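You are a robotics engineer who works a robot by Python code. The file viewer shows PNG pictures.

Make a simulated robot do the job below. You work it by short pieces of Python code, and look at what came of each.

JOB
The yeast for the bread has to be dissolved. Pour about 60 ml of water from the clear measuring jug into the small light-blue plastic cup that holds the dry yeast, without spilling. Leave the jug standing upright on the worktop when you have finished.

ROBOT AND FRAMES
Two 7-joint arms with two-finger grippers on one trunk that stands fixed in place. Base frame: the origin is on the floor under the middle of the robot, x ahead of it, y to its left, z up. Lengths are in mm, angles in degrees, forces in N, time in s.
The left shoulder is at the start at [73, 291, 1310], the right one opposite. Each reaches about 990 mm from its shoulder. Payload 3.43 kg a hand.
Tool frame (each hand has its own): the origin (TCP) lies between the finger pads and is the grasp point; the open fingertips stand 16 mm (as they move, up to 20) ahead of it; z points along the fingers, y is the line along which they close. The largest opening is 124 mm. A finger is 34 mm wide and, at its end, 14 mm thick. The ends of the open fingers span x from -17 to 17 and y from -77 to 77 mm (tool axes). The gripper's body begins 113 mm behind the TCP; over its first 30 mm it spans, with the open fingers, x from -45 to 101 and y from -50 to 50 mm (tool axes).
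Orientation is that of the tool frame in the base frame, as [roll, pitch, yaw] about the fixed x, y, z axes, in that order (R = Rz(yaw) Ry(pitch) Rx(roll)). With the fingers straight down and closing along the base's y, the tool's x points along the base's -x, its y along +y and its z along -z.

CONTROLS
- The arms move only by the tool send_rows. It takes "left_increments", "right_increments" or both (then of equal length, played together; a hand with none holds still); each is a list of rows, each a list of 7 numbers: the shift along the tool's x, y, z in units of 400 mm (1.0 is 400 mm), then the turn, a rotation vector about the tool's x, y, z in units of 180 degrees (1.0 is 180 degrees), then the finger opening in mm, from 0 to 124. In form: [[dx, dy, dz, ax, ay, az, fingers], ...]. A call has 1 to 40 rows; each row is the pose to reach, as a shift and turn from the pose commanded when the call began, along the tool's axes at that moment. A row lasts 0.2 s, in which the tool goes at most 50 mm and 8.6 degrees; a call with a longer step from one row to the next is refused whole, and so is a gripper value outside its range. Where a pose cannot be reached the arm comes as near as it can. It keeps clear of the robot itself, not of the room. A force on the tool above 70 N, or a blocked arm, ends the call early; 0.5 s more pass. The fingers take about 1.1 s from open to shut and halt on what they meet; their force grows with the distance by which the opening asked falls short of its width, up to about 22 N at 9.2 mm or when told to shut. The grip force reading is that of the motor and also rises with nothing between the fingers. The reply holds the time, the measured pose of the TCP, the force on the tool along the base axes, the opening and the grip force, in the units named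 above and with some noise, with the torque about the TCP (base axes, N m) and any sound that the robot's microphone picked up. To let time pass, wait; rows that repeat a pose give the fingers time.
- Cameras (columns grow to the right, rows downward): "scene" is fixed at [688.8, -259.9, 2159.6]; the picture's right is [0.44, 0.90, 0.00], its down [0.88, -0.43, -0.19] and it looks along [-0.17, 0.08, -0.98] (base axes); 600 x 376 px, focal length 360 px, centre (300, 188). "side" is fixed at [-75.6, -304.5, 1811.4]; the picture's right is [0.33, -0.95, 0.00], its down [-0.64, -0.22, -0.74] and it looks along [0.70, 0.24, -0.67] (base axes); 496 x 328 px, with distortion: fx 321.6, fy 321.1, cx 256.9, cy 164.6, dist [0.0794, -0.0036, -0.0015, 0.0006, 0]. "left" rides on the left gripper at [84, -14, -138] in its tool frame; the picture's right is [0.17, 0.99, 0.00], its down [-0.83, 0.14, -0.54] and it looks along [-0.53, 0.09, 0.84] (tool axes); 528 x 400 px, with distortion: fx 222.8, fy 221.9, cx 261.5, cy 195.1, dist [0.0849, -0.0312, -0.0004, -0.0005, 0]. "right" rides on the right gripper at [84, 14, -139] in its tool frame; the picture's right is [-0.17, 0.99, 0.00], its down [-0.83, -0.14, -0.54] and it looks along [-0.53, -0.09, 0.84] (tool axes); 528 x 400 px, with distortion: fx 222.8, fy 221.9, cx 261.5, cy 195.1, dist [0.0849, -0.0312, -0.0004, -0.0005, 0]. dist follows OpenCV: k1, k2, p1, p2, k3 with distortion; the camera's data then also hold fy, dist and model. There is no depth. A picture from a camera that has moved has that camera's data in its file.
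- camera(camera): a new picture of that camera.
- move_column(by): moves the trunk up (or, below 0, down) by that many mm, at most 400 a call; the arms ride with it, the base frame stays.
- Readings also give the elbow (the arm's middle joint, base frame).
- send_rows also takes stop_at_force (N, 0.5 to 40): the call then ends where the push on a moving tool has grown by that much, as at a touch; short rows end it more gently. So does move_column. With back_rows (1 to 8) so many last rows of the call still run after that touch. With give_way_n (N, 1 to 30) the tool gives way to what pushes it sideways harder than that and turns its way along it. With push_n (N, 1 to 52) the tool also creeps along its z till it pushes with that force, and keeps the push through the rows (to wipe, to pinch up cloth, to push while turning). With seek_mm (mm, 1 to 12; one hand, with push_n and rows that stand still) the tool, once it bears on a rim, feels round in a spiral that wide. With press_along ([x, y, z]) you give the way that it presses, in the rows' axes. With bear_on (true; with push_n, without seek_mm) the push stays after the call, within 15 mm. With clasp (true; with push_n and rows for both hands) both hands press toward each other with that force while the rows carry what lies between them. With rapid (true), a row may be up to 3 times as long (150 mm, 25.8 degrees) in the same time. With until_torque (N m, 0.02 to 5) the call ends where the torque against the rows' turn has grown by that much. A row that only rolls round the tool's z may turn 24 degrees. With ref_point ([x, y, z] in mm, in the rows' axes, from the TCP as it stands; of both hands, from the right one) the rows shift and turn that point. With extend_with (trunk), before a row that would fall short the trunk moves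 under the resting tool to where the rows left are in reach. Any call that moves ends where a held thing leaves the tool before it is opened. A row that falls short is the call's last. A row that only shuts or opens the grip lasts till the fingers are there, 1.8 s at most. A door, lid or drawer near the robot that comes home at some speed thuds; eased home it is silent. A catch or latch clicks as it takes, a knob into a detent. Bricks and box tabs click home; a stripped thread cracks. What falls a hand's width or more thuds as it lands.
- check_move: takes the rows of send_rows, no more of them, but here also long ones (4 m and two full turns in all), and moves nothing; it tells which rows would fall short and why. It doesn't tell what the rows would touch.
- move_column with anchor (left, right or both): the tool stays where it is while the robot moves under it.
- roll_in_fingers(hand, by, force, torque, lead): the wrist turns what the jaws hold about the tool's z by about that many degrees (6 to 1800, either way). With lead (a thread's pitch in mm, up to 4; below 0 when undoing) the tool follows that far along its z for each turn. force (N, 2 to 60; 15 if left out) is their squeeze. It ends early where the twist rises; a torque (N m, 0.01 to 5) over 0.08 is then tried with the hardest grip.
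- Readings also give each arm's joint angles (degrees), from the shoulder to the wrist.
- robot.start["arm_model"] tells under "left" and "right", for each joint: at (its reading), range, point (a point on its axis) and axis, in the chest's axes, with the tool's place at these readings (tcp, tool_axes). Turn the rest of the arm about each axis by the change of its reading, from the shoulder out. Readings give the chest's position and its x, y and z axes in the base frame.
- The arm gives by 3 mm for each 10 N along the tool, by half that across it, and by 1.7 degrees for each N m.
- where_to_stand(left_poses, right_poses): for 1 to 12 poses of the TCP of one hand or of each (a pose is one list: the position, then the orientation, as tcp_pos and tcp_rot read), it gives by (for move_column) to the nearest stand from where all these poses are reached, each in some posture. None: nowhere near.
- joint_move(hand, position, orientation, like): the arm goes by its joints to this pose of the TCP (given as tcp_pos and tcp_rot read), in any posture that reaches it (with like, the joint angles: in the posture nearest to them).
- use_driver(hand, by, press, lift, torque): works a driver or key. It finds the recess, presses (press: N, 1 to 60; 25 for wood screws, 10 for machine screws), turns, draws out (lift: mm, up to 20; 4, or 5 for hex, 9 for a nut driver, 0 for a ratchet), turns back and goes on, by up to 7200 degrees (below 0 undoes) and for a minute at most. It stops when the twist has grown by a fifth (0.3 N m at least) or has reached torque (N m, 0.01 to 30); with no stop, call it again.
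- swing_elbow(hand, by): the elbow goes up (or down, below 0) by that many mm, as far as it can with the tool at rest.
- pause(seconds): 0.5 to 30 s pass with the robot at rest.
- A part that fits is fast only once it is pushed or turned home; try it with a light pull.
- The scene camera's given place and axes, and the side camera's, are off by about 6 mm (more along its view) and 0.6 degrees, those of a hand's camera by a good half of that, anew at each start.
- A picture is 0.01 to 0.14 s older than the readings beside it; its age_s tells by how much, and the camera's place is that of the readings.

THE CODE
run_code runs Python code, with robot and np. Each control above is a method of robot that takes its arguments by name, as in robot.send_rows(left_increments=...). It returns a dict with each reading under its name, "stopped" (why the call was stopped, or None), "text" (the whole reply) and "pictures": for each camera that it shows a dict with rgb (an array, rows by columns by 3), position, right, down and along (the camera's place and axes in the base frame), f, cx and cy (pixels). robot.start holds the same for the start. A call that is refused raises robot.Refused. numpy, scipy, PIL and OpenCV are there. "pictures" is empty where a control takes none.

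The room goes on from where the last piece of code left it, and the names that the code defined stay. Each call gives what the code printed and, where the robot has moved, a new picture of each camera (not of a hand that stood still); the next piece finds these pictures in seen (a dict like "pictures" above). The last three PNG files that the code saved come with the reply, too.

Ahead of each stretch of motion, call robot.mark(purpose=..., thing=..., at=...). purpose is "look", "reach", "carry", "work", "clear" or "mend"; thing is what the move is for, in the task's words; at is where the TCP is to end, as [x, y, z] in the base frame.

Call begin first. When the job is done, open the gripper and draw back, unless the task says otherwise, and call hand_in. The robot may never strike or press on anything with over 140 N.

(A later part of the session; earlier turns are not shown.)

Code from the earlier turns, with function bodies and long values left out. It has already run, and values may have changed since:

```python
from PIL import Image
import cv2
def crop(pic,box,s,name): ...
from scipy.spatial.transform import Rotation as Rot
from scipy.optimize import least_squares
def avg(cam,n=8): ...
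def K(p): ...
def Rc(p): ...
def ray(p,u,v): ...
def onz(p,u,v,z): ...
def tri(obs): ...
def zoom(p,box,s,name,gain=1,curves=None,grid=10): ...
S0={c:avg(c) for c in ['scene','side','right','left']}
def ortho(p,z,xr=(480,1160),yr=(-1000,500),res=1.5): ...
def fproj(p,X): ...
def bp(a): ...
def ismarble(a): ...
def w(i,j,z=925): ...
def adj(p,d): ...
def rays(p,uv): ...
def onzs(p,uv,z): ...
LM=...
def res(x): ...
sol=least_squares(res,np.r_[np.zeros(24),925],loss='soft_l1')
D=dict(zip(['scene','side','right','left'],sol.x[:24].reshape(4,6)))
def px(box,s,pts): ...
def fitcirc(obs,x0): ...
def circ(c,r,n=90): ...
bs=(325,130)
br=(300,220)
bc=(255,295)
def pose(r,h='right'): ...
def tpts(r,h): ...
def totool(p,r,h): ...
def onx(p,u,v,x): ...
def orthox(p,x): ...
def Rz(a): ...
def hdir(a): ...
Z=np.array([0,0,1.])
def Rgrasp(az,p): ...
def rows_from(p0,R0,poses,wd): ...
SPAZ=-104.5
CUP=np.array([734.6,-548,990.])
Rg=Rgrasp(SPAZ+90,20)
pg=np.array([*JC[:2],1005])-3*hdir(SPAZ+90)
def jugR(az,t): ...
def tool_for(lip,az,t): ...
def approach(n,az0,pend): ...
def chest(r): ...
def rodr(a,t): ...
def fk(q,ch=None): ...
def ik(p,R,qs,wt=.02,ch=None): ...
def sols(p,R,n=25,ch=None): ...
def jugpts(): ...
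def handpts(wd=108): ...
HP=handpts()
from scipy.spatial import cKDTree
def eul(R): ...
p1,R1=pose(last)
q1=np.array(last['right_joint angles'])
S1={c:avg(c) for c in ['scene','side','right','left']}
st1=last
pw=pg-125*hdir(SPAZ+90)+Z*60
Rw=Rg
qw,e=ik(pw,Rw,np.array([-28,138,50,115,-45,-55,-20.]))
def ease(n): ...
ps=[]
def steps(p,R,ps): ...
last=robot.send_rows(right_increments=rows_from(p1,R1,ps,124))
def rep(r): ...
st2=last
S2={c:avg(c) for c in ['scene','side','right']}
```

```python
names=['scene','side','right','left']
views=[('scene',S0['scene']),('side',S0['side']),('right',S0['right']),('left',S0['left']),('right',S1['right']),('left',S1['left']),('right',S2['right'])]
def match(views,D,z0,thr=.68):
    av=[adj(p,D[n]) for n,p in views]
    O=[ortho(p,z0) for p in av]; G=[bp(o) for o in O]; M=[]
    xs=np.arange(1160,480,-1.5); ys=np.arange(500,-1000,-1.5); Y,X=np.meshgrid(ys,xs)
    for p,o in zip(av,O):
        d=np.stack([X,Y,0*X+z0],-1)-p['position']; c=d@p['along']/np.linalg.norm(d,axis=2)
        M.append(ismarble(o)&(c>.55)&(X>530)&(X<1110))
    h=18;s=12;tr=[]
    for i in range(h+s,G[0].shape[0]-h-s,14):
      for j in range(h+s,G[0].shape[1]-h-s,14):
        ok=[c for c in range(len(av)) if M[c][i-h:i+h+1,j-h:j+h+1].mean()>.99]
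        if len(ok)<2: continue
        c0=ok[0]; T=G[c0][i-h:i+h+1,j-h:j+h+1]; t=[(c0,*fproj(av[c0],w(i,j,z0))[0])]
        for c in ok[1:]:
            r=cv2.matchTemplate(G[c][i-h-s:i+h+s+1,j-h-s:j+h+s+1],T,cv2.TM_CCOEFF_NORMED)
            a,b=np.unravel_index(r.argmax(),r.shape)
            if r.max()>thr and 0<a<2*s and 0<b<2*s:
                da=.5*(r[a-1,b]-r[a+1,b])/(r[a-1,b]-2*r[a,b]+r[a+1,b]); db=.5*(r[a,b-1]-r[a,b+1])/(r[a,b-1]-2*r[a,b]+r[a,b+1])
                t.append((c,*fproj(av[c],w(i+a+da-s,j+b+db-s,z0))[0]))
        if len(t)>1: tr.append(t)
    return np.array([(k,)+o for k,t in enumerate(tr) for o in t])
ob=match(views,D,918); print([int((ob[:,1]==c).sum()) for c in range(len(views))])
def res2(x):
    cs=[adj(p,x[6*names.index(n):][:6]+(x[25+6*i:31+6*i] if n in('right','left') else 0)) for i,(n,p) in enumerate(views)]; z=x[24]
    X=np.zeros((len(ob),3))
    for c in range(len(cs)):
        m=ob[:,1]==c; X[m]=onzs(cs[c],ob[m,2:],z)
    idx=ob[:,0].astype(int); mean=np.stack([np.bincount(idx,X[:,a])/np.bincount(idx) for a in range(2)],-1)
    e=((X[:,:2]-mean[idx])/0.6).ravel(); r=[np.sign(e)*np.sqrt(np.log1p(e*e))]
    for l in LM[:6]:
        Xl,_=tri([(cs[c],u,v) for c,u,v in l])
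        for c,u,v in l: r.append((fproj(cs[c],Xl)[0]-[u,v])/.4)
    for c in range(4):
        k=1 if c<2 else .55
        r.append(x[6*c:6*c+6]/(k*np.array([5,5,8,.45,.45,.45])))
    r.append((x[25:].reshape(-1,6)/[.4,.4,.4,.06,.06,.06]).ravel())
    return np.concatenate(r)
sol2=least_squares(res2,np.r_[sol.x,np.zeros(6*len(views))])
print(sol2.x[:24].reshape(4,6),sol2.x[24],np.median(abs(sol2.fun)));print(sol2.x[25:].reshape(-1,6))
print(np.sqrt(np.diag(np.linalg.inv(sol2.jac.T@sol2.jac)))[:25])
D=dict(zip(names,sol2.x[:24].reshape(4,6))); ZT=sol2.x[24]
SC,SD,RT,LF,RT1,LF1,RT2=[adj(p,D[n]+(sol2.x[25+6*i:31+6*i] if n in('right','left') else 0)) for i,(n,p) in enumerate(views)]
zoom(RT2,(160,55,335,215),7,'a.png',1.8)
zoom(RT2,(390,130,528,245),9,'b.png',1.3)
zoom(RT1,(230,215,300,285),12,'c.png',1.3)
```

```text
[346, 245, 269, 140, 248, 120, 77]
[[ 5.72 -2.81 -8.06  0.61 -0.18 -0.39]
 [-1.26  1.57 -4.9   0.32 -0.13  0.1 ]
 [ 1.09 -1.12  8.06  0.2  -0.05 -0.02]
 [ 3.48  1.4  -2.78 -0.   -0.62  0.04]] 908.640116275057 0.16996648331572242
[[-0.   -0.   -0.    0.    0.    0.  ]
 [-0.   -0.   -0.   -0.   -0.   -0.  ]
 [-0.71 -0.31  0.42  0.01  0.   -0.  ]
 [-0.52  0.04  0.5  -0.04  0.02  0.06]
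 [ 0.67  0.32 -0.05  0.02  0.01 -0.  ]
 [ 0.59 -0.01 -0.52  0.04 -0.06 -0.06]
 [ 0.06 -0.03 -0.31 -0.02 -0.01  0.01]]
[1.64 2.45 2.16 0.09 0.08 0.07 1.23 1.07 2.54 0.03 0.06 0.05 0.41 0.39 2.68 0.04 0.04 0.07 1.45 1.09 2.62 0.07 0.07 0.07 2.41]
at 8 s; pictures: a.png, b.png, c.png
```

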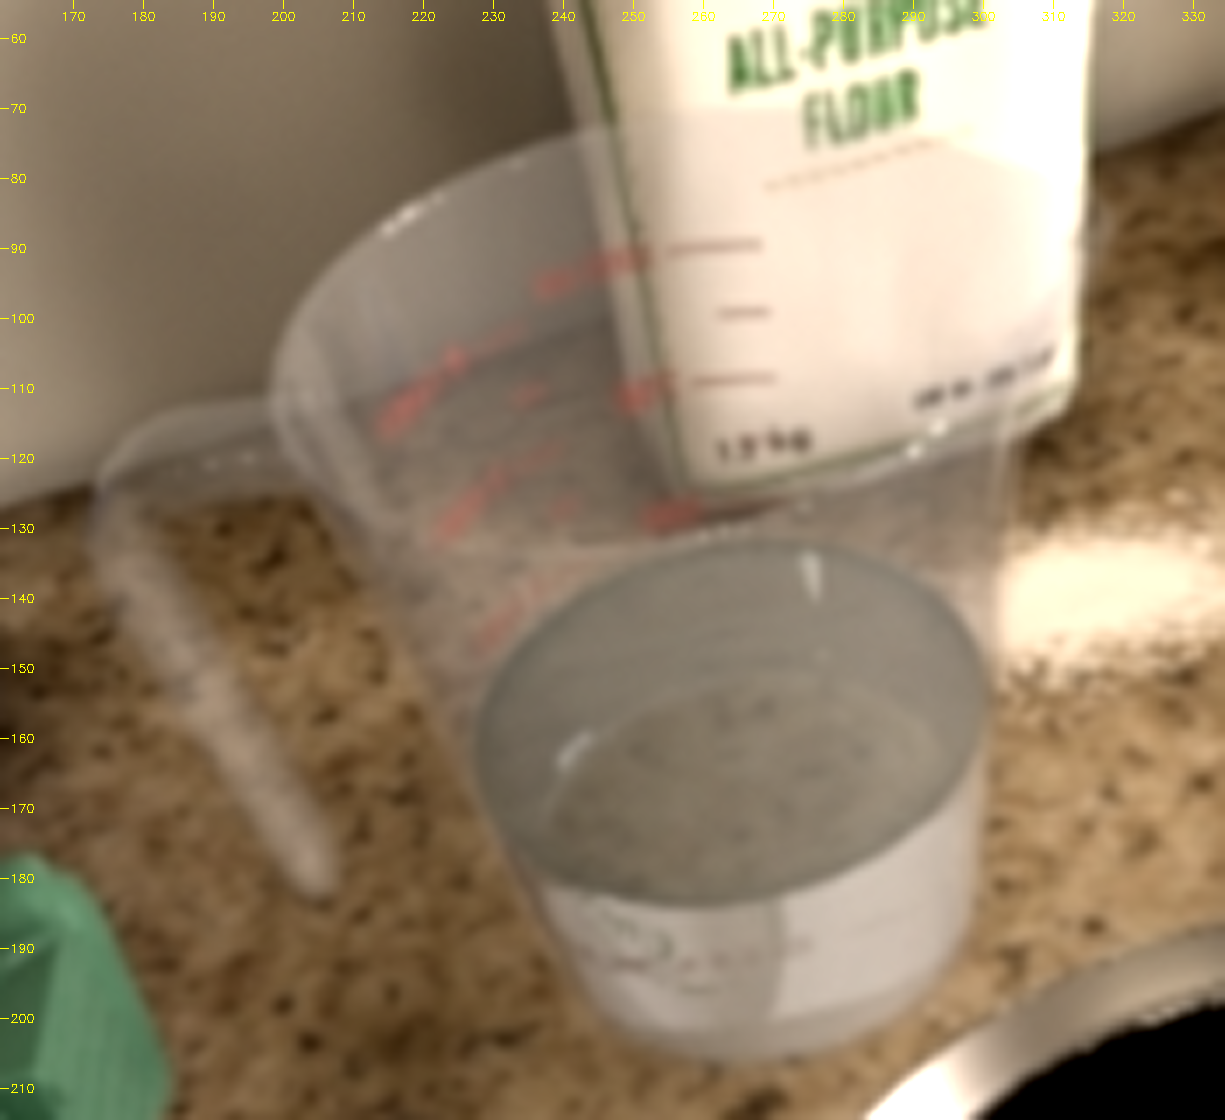

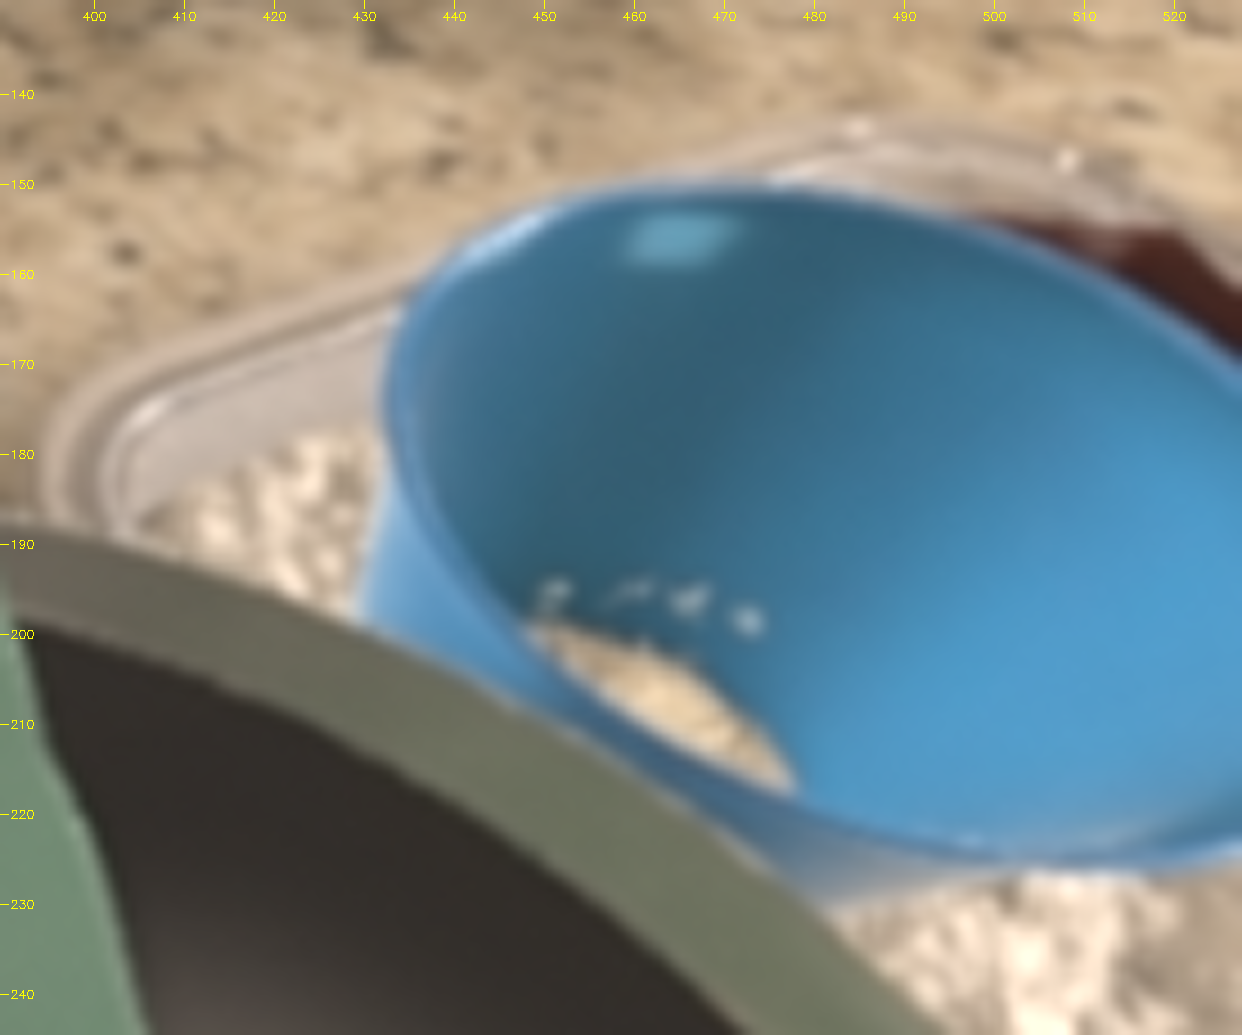

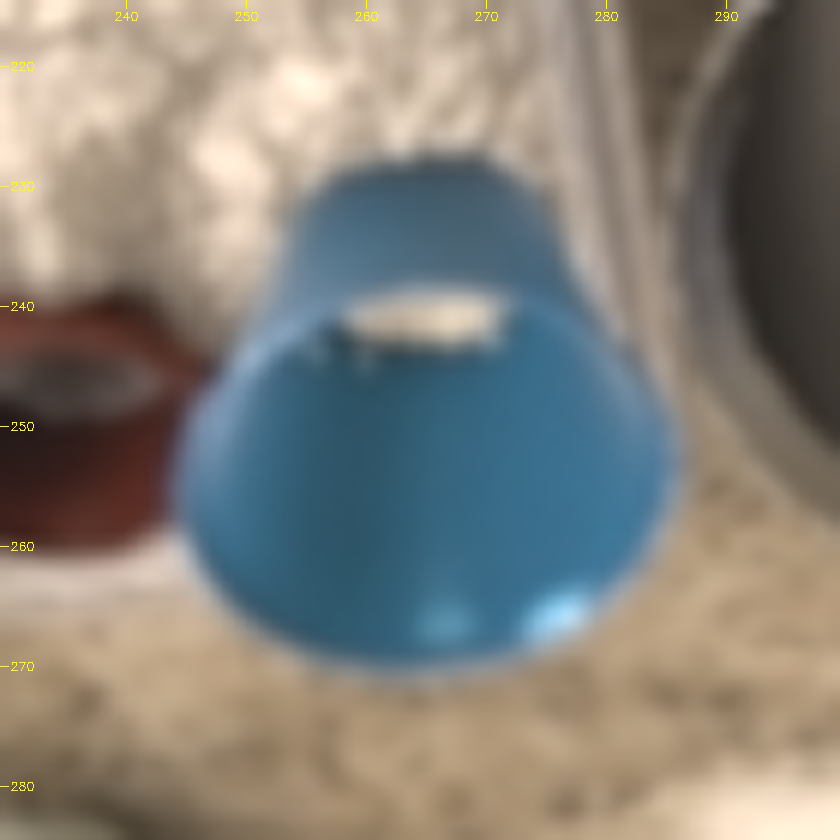

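```python
def cres(p,uv,c,r,R=np.eye(3)):
    # signed px distance of points to a projected circle
    C=fproj(p,np.array(c)+circ([0,0,0],r,720)@R.T); d=np.linalg.norm(C[None]-uv[:,None],axis=2); i=d.argmin(1)
    t=C[(i+1)%720]-C[i-1]; t/=np.linalg.norm(t,axis=1)[:,None]; e=uv-C[i]; return t[:,0]*e[:,1]-t[:,1]*e[:,0]
b2=(160,55)
oW=[('SC',px(bc,14,[(550,240),(325,460),(785,450),(395,305),(720,305),(380,635),(470,700)])),
 ('SD',px(bs,14,[(255,550),(400,430),(645,570),(520,685),(320,640),(290,460),(620,645)])),
 ('RT',px(br,11,[(220,380),(480,237),(645,370),(370,535),(300,280),(560,480),(600,280),(260,495)])),
 ('RT2',px(b2,7,[(474,750),(760,539),(990,695),(700,906),(560,610),(900,570),(900,846),(530,868),(660,556),(800,891),(965,630),(965,780),(500,668)]))]
oR=[('SD',px(bs,14,[(280,275),(330,205),(440,167),(530,165)])),
 ('RT',px(br,11,[(520,870),(650,847),(750,803),(400,848)])),
 ('RT2',px(b2,7,[(270,400),(300,305),(400,212),(520,153),(600,124),(700,106),(800,105),(300,470),(400,535),(520,553),(700,537),(800,511)]))]
oB=[('RT2',px(b2,7,[(750,1062),(650,1045),(850,1042),(930,992),(590,995),(975,915)])),('SD',px(bs,14,[(232,680),(255,748)]))]
def fj(x):
    g=globals()
    return np.concatenate([cres(g[n],uv,[x[0],x[1],z],r) for o,z,r in((oW,x[2],x[3]),(oR,x[4],x[5]),(oB,ZT+2,x[6])) for n,uv in o])
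s=least_squares(fj,[883,-374,972,51,1055,57,46],loss='soft_l1',f_scale=.4);print(s.x,np.abs(s.fun).mean());J=s.x
b3=(390,130)
oC=[('SC',px((170,258),11,[(590,413),(435,590),(735,580),(575,760),(476,467),(693,708),(693,462),(472,708)])),
 ('SD',px((380,185),14,[(420,190),(520,230),(604,360),(560,442),(470,475),(350,457)])),
 ('RT',px((200,150),10,[(468,740),(830,715),(650,885),(660,585),(528,628),(782,832),(518,837),(782,623)])),
 ('RT1',px((230,215),12,[(168,490),(685,460),(410,682),(440,285),(240,620),(610,610)])),
 ('RT2',px(b3,9,[(380,400),(430,275),(560,198),(720,178),(900,195),(1100,270),(1235,360),(1100,872),(900,850),(700,775),(520,665),(420,540)]))]
oY=[('SC',px((170,258),11,[(550,555),(705,553),(630,470),(622,640),(570,500),(683,612),(568,612),(685,495)])),
 ('RT',px((200,150),10,[(650,672),(590,655),(710,652)])),('RT1',px((230,215),12,[(430,350)])),('RT2',px(b3,9,[(560,623),(660,652),(740,710),(795,775)]))]
def fc(x):
    g=globals()
    return np.concatenate([cres(g[n],uv,[x[0],x[1],z],r) for o,z,r in((oC,x[2],x[3]),(oY,x[4],x[5])) for n,uv in o])
s=least_squares(fc,[735,-548,985,44,930,26],loss='soft_l1',f_scale=.4);print(s.x,np.abs(s.fun).mean());Cc=s.x
bowl=fitcirc([(SC,px((150,220),6,[(640,172),(465,360),(822,350),(640,535),(520,228),(770,482)])),
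 (SD,px((280,90),5,[(272,570),(380,478),(566,620),(450,703),(320,655),(500,520)])),
 (RT,px((130,130),3.5,[(533,245),(680,117),(680,363),(580,160),(580,335)])),
 (RT2,px((0,0),2.6,[(680,720),(710,590),(790,513),(880,484),(1060,497),(1200,567),(1300,660),(1360,760),(710,860),(790,980)]))],[690,-400,1000,90]);print('bowl',bowl)
print('handle tip',tri([(SC,322.5,319.5),(SD,332,165.2),(RT2,*px(b2,7,[(318,882)])[0])]))
print('handle corner',tri([(SD,335.7,146.5),(RT2,*px(b2,7,[(122,490)])[0])]))
print('spout',tri([(SC,270.3,338.8),(RT,318.5,281),(RT2,*px(b2,7,[(1110,225)])[0])]),onz(RT2,*px(b2,7,[(1110,225)])[0],J[4]))
cv=[circ([*J[:2],J[2]],J[3]),circ([*J[:2],J[4]],J[5]),circ([*J[:2],ZT+2],J[6]),circ(Cc[:3],Cc[3]),circ([*Cc[:2],Cc[4]],Cc[5])]
zoom(RT2,(160,55,335,215),7,'a.png',1.3,cv)
zoom(RT2,(390,130,528,245),9,'b.png',1.3,cv)
def plane_img(p,o,e1,e2,r1,r2,res=.2,gain=2,g=20):
    a=np.arange(r1[0],r1[1],res); b=np.arange(r2[1],r2[0],-res); A,B=np.meshgrid(a,b)
    X=np.array(o)+A[...,None]*e1+B[...,None]*e2
    uv=fproj(p,X.reshape(-1,3)).reshape(A.shape+(2,)).astype(np.float32)
    im=cv2.remap(p.get('rgbf',p['rgb']).astype(np.float32),uv[...,0],uv[...,1],cv2.INTER_CUBIC)
    bl=cv2.GaussianBlur(im,(0,0),40); im=np.clip(bl*.6+50+(im-bl)*gain,0,255).astype(np.uint8)
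    for v in range(int(np.ceil(r1[0]/g))*g,r1[1],g): x=int((v-r1[0])/res); im[::8,x]=255; cv2.putText(im,str(v),(x,15),0,.45,(255,255,0))
    for v in range(int(np.ceil(r2[0]/g+.01))*g,r2[1],g): y=int((r2[1]-v)/res); im[y,::8]=255; cv2.putText(im,str(v),(0,y),0,.45,(255,255,0))
    return im
Image.fromarray(np.hstack([plane_img(RT2,[*J[:2],J[4]],hdir(SPAZ),hdir(SPAZ+90),(-110,90),(-85,85)),plane_img(RT2,[*J[:2],ZT],hdir(SPAZ),Z,(-110,90),(-10,160))])).save('c.png')
```

```text
[ 892.03 -374.34  969.09   51.61 1054.44   59.7    47.1 ] 0.29346213806592525
[ 739.93 -549.49  983.73   44.55  925.61   23.98] 0.6502960623112194
bowl (array([ 701.78, -411.83,  981.83,   95.28]), np.float64(0.7290240285051753))
handle tip (array([ 912.98, -282.06,  940.79]), [np.float64(0.12508400834904576), np.float64(0.7578195911735122), np.float64(0.786371271289521)])
handle corner (array([ 925.  , -281.57, 1030.26]), [np.float64(2.221631355658036), np.float64(2.2216313556577676)])
spout (array([ 872.39, -442.33, 1054.37]), [np.float64(2.093072927125591), np.float64(2.4404674115312965), np.float64(0.431738954874708)]) [ 871.64 -441.72 1054.44]
at 8 s; pictures: a.png, b.png, c.png
```

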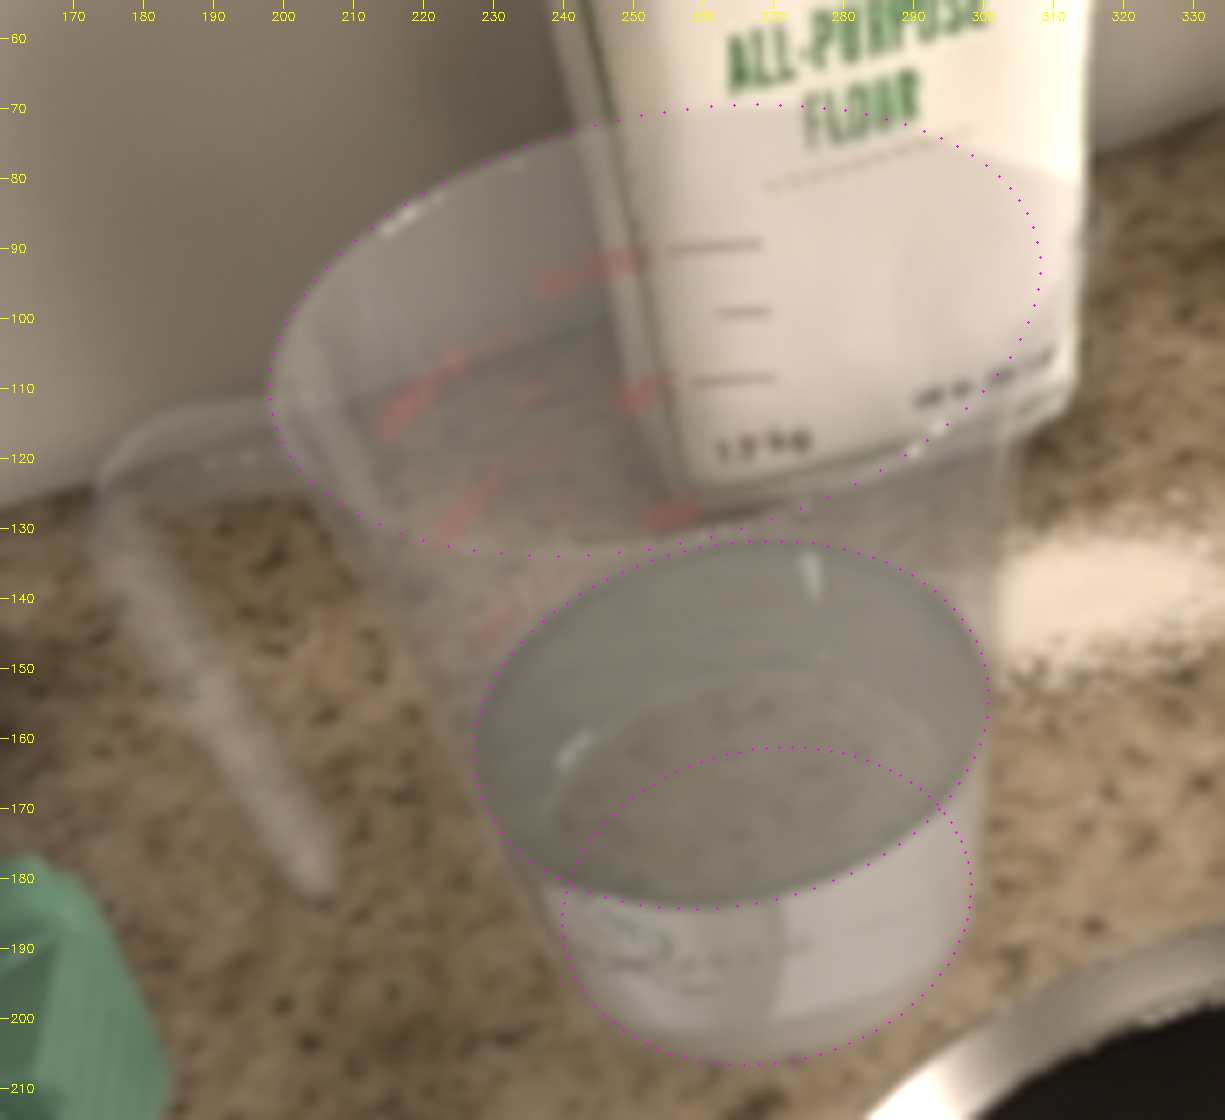

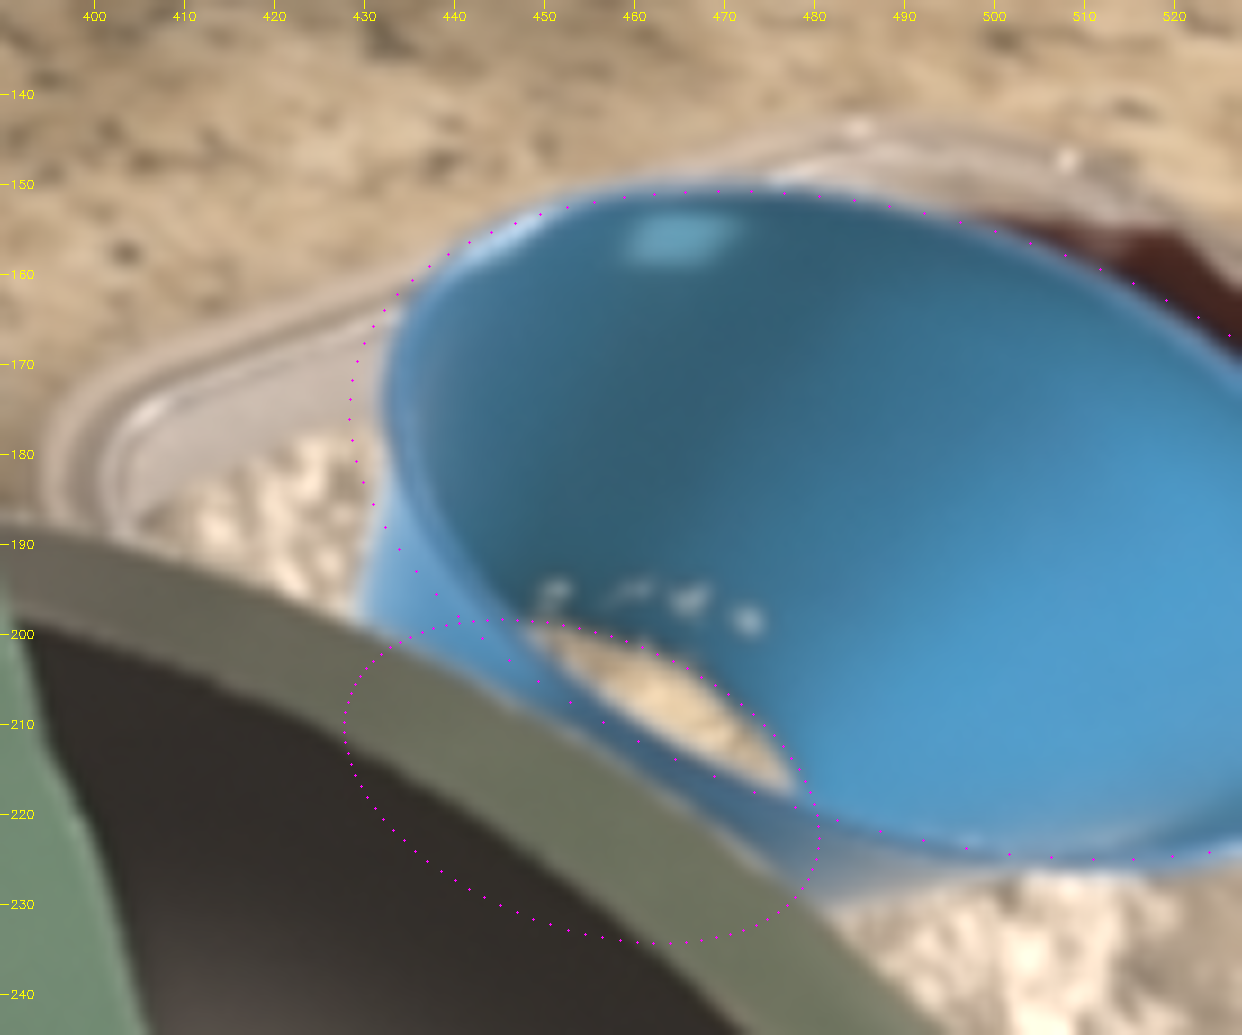

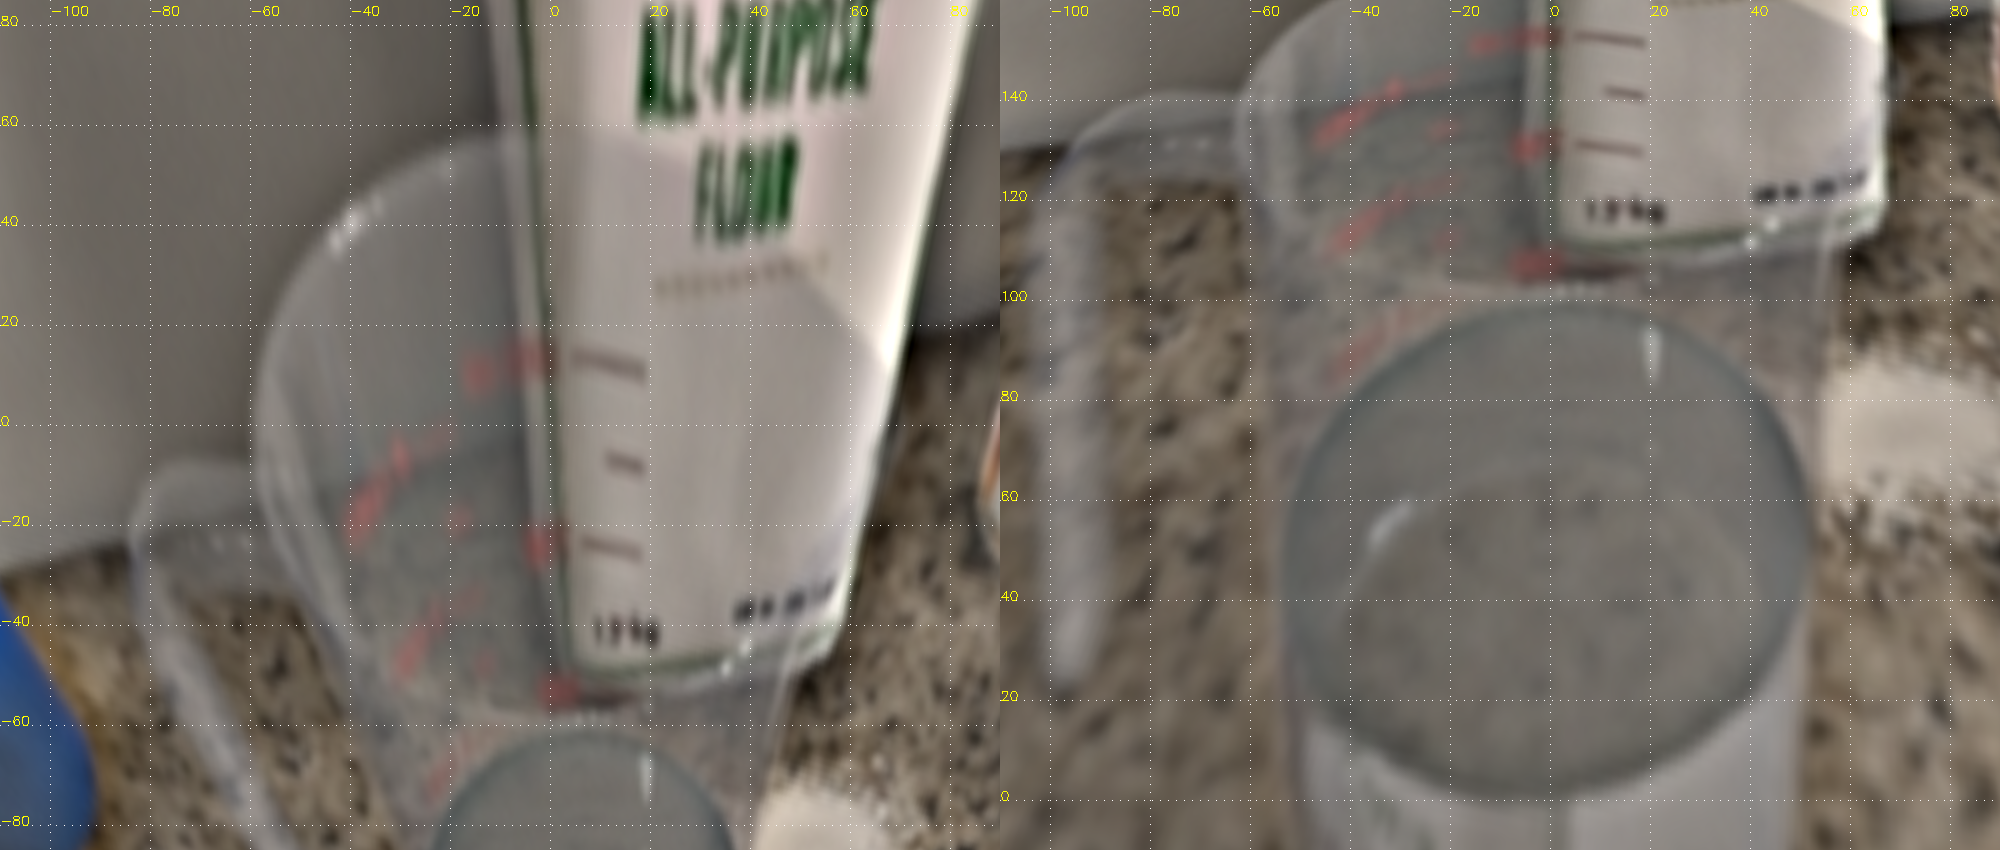

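```python
def withD(p,n): return adj(p,D[n])
def tp(r,pts,h='right'):
    p,R=pose(r,h); return p+np.array(pts,float)@R.T
cap=[[17,35,-105],[17,-35,-105]]
zoom(withD(S2['scene'],'scene'),(235,215,325,310),11,'a.png',1,[tp(st2,cap),tpts(st2,'right')[:8]])
zoom(withD(S1['side'],'side'),(375,170,485,260),10,'b.png',1,[tp(st1,cap),tpts(st1,'right')[:8]])
print(fproj(SD,tp(robot.start,cap)),px((385,110),8,[(371,520),(731,594)]))
print(fproj(RT,tp(robot.start,cap)),px((60,130),3,[(1034,658),(154,731)]))
print(fproj(LF,tp(robot.start,cap,'left')),px((40,130),3,[(1008,617),(270,553)]))
```

```text
[[433.06 175.63]
 [475.17 184.23]] [[430.88 174.5 ]
 [475.88 183.75]]
[[391.5  347.81]
 [105.58 372.14]] [[404.17 348.83]
 [110.83 373.17]]
[[367.75 328.82]
 [133.52 308.33]] [[375.5  335.17]
 [129.5  313.83]]
at 8 s; pictures: a.png, b.png
```

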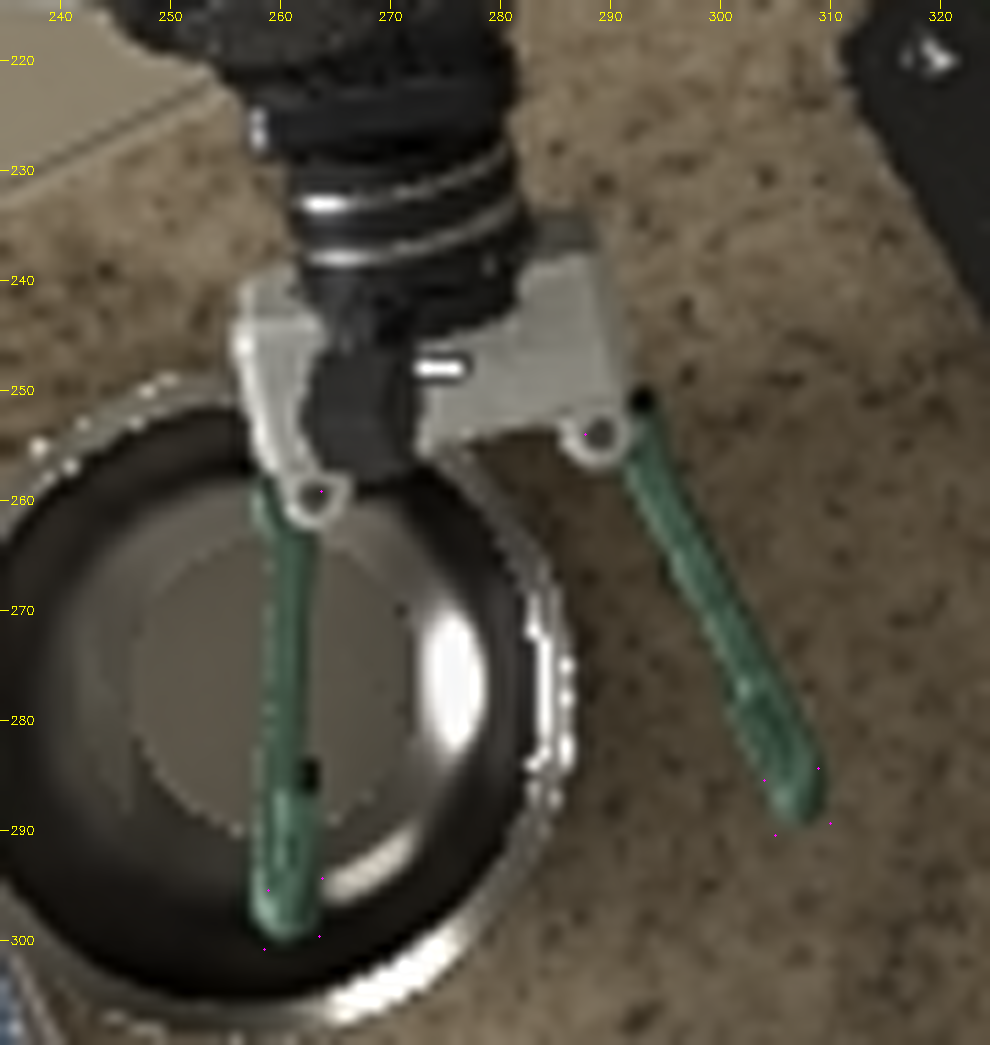

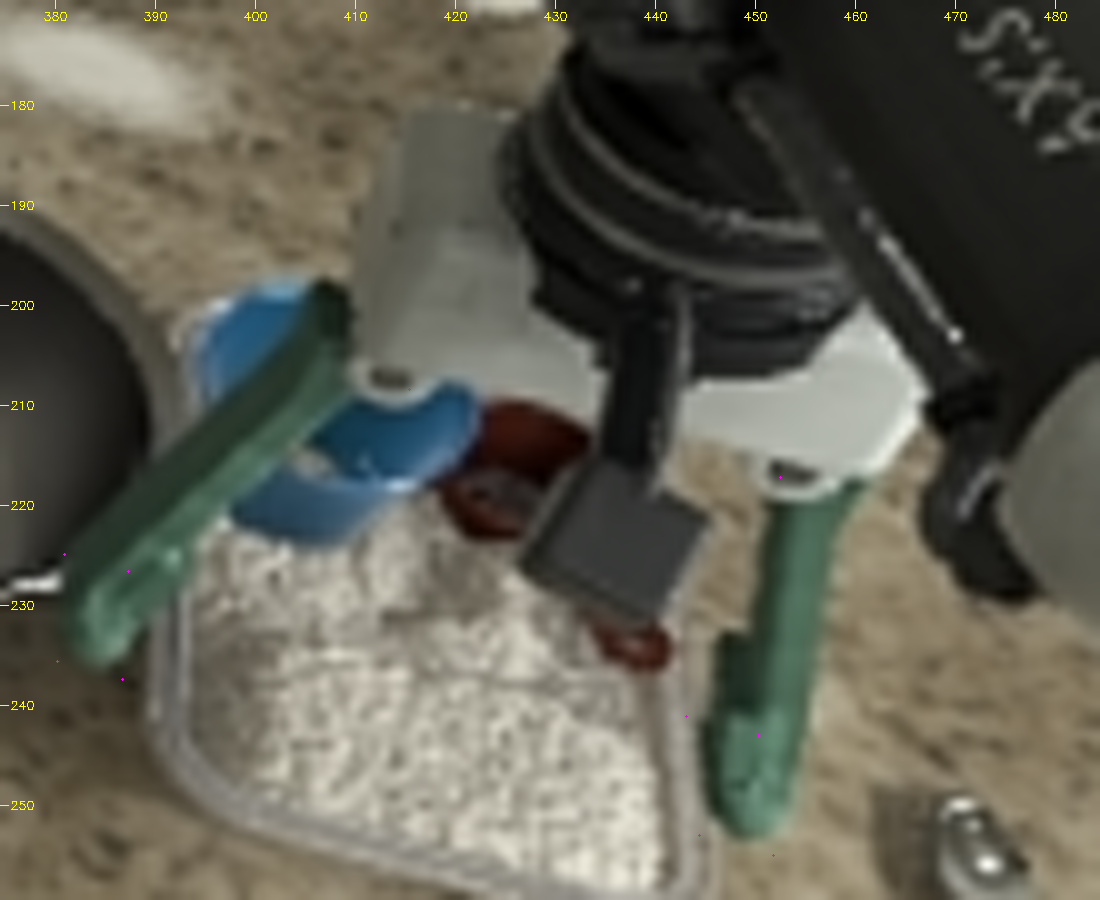

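```python
capobs=[(1,robot.start,'right',px((385,110),8,[(371,520),(731,594)]),.25),(1,st1,'right',px((375,170),10,[(391,378),(792,472)]),.25),
 (0,st2,'right',px((235,215),11,[(314,497),(598,436)]),.25),(2,robot.start,'right',px((60,130),3,[(1034,658),(154,731)]),1.),(3,robot.start,'left',px((40,130),3,[(1008,617),(270,553)]),1.)]
def camsof(x): return [adj(p,x[6*names.index(n):][:6]+(x[25+6*i:31+6*i] if n in('right','left') else 0)) for i,(n,p) in enumerate(views)]
def res3(x):
    cs=camsof(x); c=x[-3:]; r=[res2(x[:-3])]
    for i,st,hh,uv,sg in capobs: r.append(((fproj(cs[i],tp(st,[c,c*[1,-1,1]],hh))-uv)/sg).ravel())
    return np.concatenate(r)
sol3=least_squares(res3,np.r_[sol2.x,17,37,-105])
print(sol3.x[:24].reshape(4,6),sol3.x[24],sol3.x[-3:],sol3.fun[-20:])
print(np.sqrt(np.diag(np.linalg.inv(sol3.jac.T@sol3.jac)))[:25])
D=dict(zip(names,sol3.x[:24].reshape(4,6))); ZT=sol3.x[24]
SC,SD,RT,LF,RT1,LF1,RT2=camsof(sol3.x)
s=least_squares(fj,J,loss='soft_l1',f_scale=.4);print(s.x,np.abs(s.fun).mean());J=s.x
s=least_squares(fc,Cc,loss='soft_l1',f_scale=.4);print(s.x,np.abs(s.fun).mean(),s.fun);Cc=s.x
oBowl=[('SC',px((150,220),6,[(640,172),(465,360),(822,350),(640,535),(520,228),(770,482)])),
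 ('SD',px((280,90),5,[(272,570),(380,478),(566,620),(450,703),(320,655),(500,520)])),
 ('RT',px((130,130),3.5,[(533,245),(680,117),(680,363),(580,160),(580,335)])),
 ('RT2',px((0,0),2.6,[(680,720),(710,590),(790,513),(880,484),(1060,497),(1200,567),(1300,660),(1360,760),(710,860),(790,980)]))]
bowl=fitcirc([(globals()[n],uv) for n,uv in oBowl],bowl[0]);print(bowl)
print('handle tip',tri([(SC,322.5,319.5),(SD,332,165.2),(RT2,*px(b2,7,[(318,882)])[0])]))
print('spout',tri([(SC,270.3,338.8),(RT,318.5,281),(RT2,*px(b2,7,[(1110,225)])[0])]))
```

```text
[[ 5.86 -2.21 -4.65  0.7  -0.17 -0.39]
 [-0.35  2.64 -1.31  0.33 -0.15  0.12]
 [ 0.82 -1.08 11.41  0.21 -0.07 -0.01]
 [ 1.89  0.77  1.28  0.02 -0.6   0.06]] 905.9443402458786 [  11.34   37.89 -100.74] [-0.24 -0.25  0.92 -0.31 -0.51 -0.54 -1.24 -0.24 -0.08 -0.41 -0.05 -0.74 -0.84 -0.33 -1.53 -0.18 -0.68 -0.16  0.29  0.1 ]
[1.11 2.04 1.49 0.08 0.05 0.04 0.78 0.79 1.94 0.03 0.04 0.03 0.3  0.33 2.02 0.04 0.04 0.05 0.43 0.52 2.07 0.06 0.05 0.06 1.71]
[ 893.61 -374.96  966.35   51.58 1051.69   59.68   47.08] 0.29334216137180485
[ 741.53 -550.14  981.07   44.56  922.97   23.98] 0.646342028544823 [ 0.78 -0.68 -0.44  1.16  0.25  0.75  0.12  0.35  0.22  0.65 -0.4  -0.95 -0.05  0.5  -0.27 -1.07  0.56  0.37 -0.12 -0.62  0.09  0.3  -0.61 -1.05
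  0.78  0.98  0.03 -0.98 -3.23 -0.68  1.29  1.49  1.51 -0.09 -1.93  1.28  1.49  0.43 -0.26 -2.37 -0.51  0.07 -0.02  0.33 -0.38  0.28 -0.14  0.09
  0.39  0.39  0.14  0.49  0.21  0.32 -0.56 -0.72]
(array([ 703.43, -412.47,  979.07,   95.33]), np.float64(0.7382686882180571))
handle tip (array([ 914.45, -282.78,  938.13]), [np.float64(0.1200884948185857), np.float64(0.7460376851457514), np.float64(0.7853224870720986)])
spout (array([ 873.88, -442.95, 1051.66]), [np.float64(2.16878348533107), np.float64(2.589576658823124), np.float64(0.491670812200416)])
at 8 s; pictures: none, as the robot has not moved
```

```python
JC=np.array([893.0,-374.8,907.]); SPAZ=-105.5; Rj0=Rz(SPAZ); LIP=np.array([70.5,0,145.7])
Rg=Rgrasp(SPAZ+90,21); pg=JC+Z*90-9*hdir(SPAZ+90)
BOWL=bowl[0]+[-.6,0,1.2,0]; CUP=Cc[:3]+[-.6,0,1.2]
T=cKDTree(np.vstack([circ(BOWL[:3],96,300),circ(BOWL[:3],87,300),circ(BOWL[:3]-Z*15,84,150),circ(BOWL[:3]-Z*35,75,150),circ(BOWL[:3]-Z*55,58,150),circ(CUP,46,150),circ(CUP-Z*20,39,100)]))
def slerp(Ra,Rb,s): return Ra@Rot.from_rotvec(s*Rot.from_matrix(Ra.T@Rb).as_rotvec()).as_matrix()
def bez(P,s):
    P=[np.array(p,float) for p in P]
    while len(P)>1: P=[a+(b-a)*s for a,b in zip(P,P[1:])]
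    return P[0]
pc,Rcur=pose(last)
ps=[(bez([pc,pg-65*hdir(SPAZ+90)+Z*20,pg],s),slerp(Rcur,Rg,min(1,1.5*s))) for s in ease(12)]
BOX=np.array([[-45,y,z] for y in range(-50,51,10) for z in(-113,-128,-143)],float)
print([round(T.query(p+np.vstack([HP,BOX])@R.T)[0].min()) for p,R in ps])
rows=rows_from(pc,Rcur,ps,124); chk=robot.check_move(right_increments=rows)['text']; print(chk)
if chk.startswith('every'):
    robot.mark(purpose='reach',thing='clear measuring jug',at=[round(float(v)) for v in pg])
    last=robot.send_rows(right_increments=rows); rep(last); st3=last; print(pg,eul(Rg))
    S3={c:withD(avg(c),c) for c in ['scene','side','right']}
    cv=[circ([*J[:2],J[2]],J[3]),circ([*J[:2],J[4]],J[5]),circ([*J[:2],ZT+2],J[6])]
    zoom(S3['right'],(60,20,460,340),3.5,'a.png',1.3,cv,grid=20)
```

```text
[66, 59, 48, 37, 29, 25, 24, 23, 23, 19, 16, 15]
every row is in reach
None {'time_s': 10.5, 'tcp_pos': [886.5, -372.3, 995.9], 'tcp_rot': [-179.7, -69.0, -15.5], 'ft_force': [0.1, -2.1, -1.7], 'wrist_torque': [0.12, 0.05, -0.08], 'width': 124.2, 'gripper_force': 0.0, 'joint angles': [-48.0, 144.0, 59.5, 84.0, -25.9, -49.3, -42.7], 'elbow': [419.0, -493.5, 1246.9], "right joints allow a turn about the tool's z of": [240.0, -130.0], 'trunk travel left (down, up)': [-365.0, 226.0], 'chest position': [74.5, 0.1, 1220.9]}
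[ 884.33 -372.39  997.  ] [180.0, -69.00000000000001, -15.500000000000004]
at 10 s; pictures: scene, right, side, a.png
```

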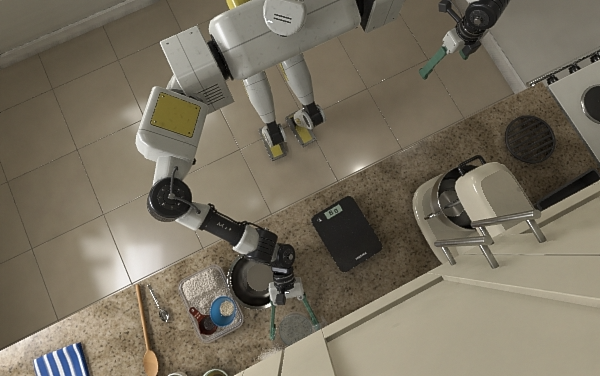

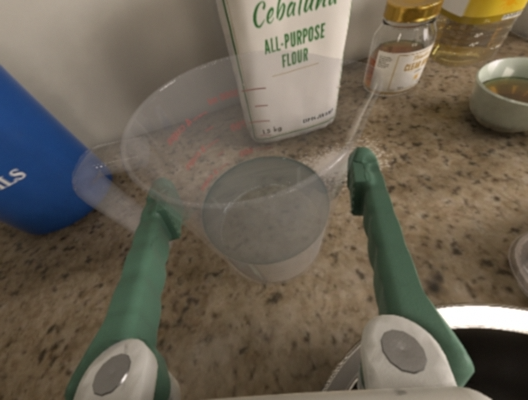

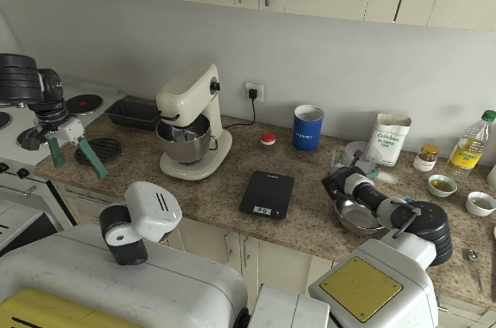

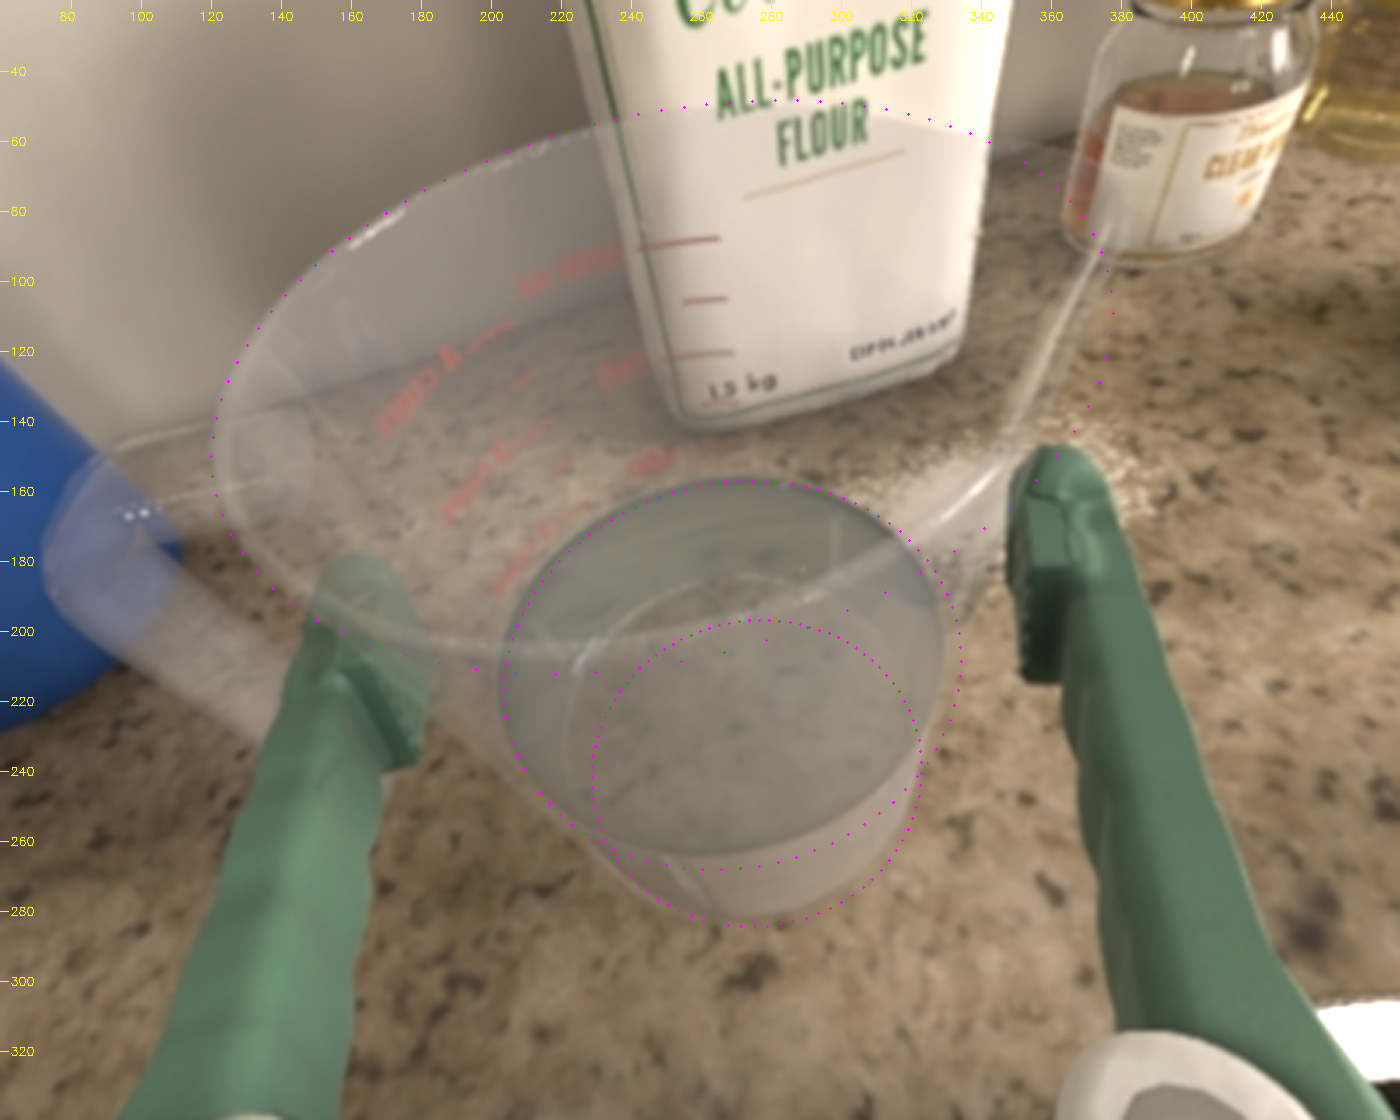

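```python
zoom(SC,(255,285,335,365),10,'a.png',1.5,cv[:1]); zoom(S3['scene'],(255,285,335,365),10,'b.png',1.5,cv[:1]+[tpts(st3,'right')[:8]])
Image.fromarray(np.hstack([np.array(Image.open(f)) for f in('a.png','b.png')])).save('a.png')
RT3=S3['right']; b4=(60,20)
w3=px(b4,3.5,[(498,690),(740,478),(943,630),(715,856),(560,560),(640,503),(860,510),(920,570),(900,755),(820,828),(600,830),(530,775)])
r3=px(b4,3.5,[(212,450),(250,335),(350,240),(480,168),(600,128),(750,105),(860,107),(240,550),(330,620),(450,655),(600,662),(780,618)])
B3=px(b4,3.5,[(750,925),(680,915),(830,895),(890,835),(630,882)])
def f3(x): return np.r_[cres(RT3,w3,[x[0],x[1],x[2]],x[3]),cres(RT3,r3,[x[0],x[1],x[4]],x[5]),cres(RT3,B3,[x[0],x[1],ZT+2],x[6])*.3,(x[3]-J[3])*2,(x[5]-J[5])*2,(x[2]-J[2])*.5,(x[4]-J[4])*.5]
s=least_squares(f3,J);print(s.x,J,np.abs(s.fun).mean()); J3=s.x
p,R=pose(st3); print('axis in tool',R.T@(np.array([*J3[:2],p[2]])-p))
Image.fromarray(plane_img(RT3,[*J3[:2],J3[4]],hdir(SPAZ),hdir(SPAZ+90),(-110,90),(-85,85))).save('b.png')
```

```text
[ 897.04 -373.69  965.05   50.95 1050.04   59.9    48.58] [ 893.61 -374.96  966.35   51.58 1051.69   59.68   47.08] 0.5679625155016357
axis in tool [ 3.77 -1.42  9.83]
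at 10 s; pictures: a.png, b.png
```

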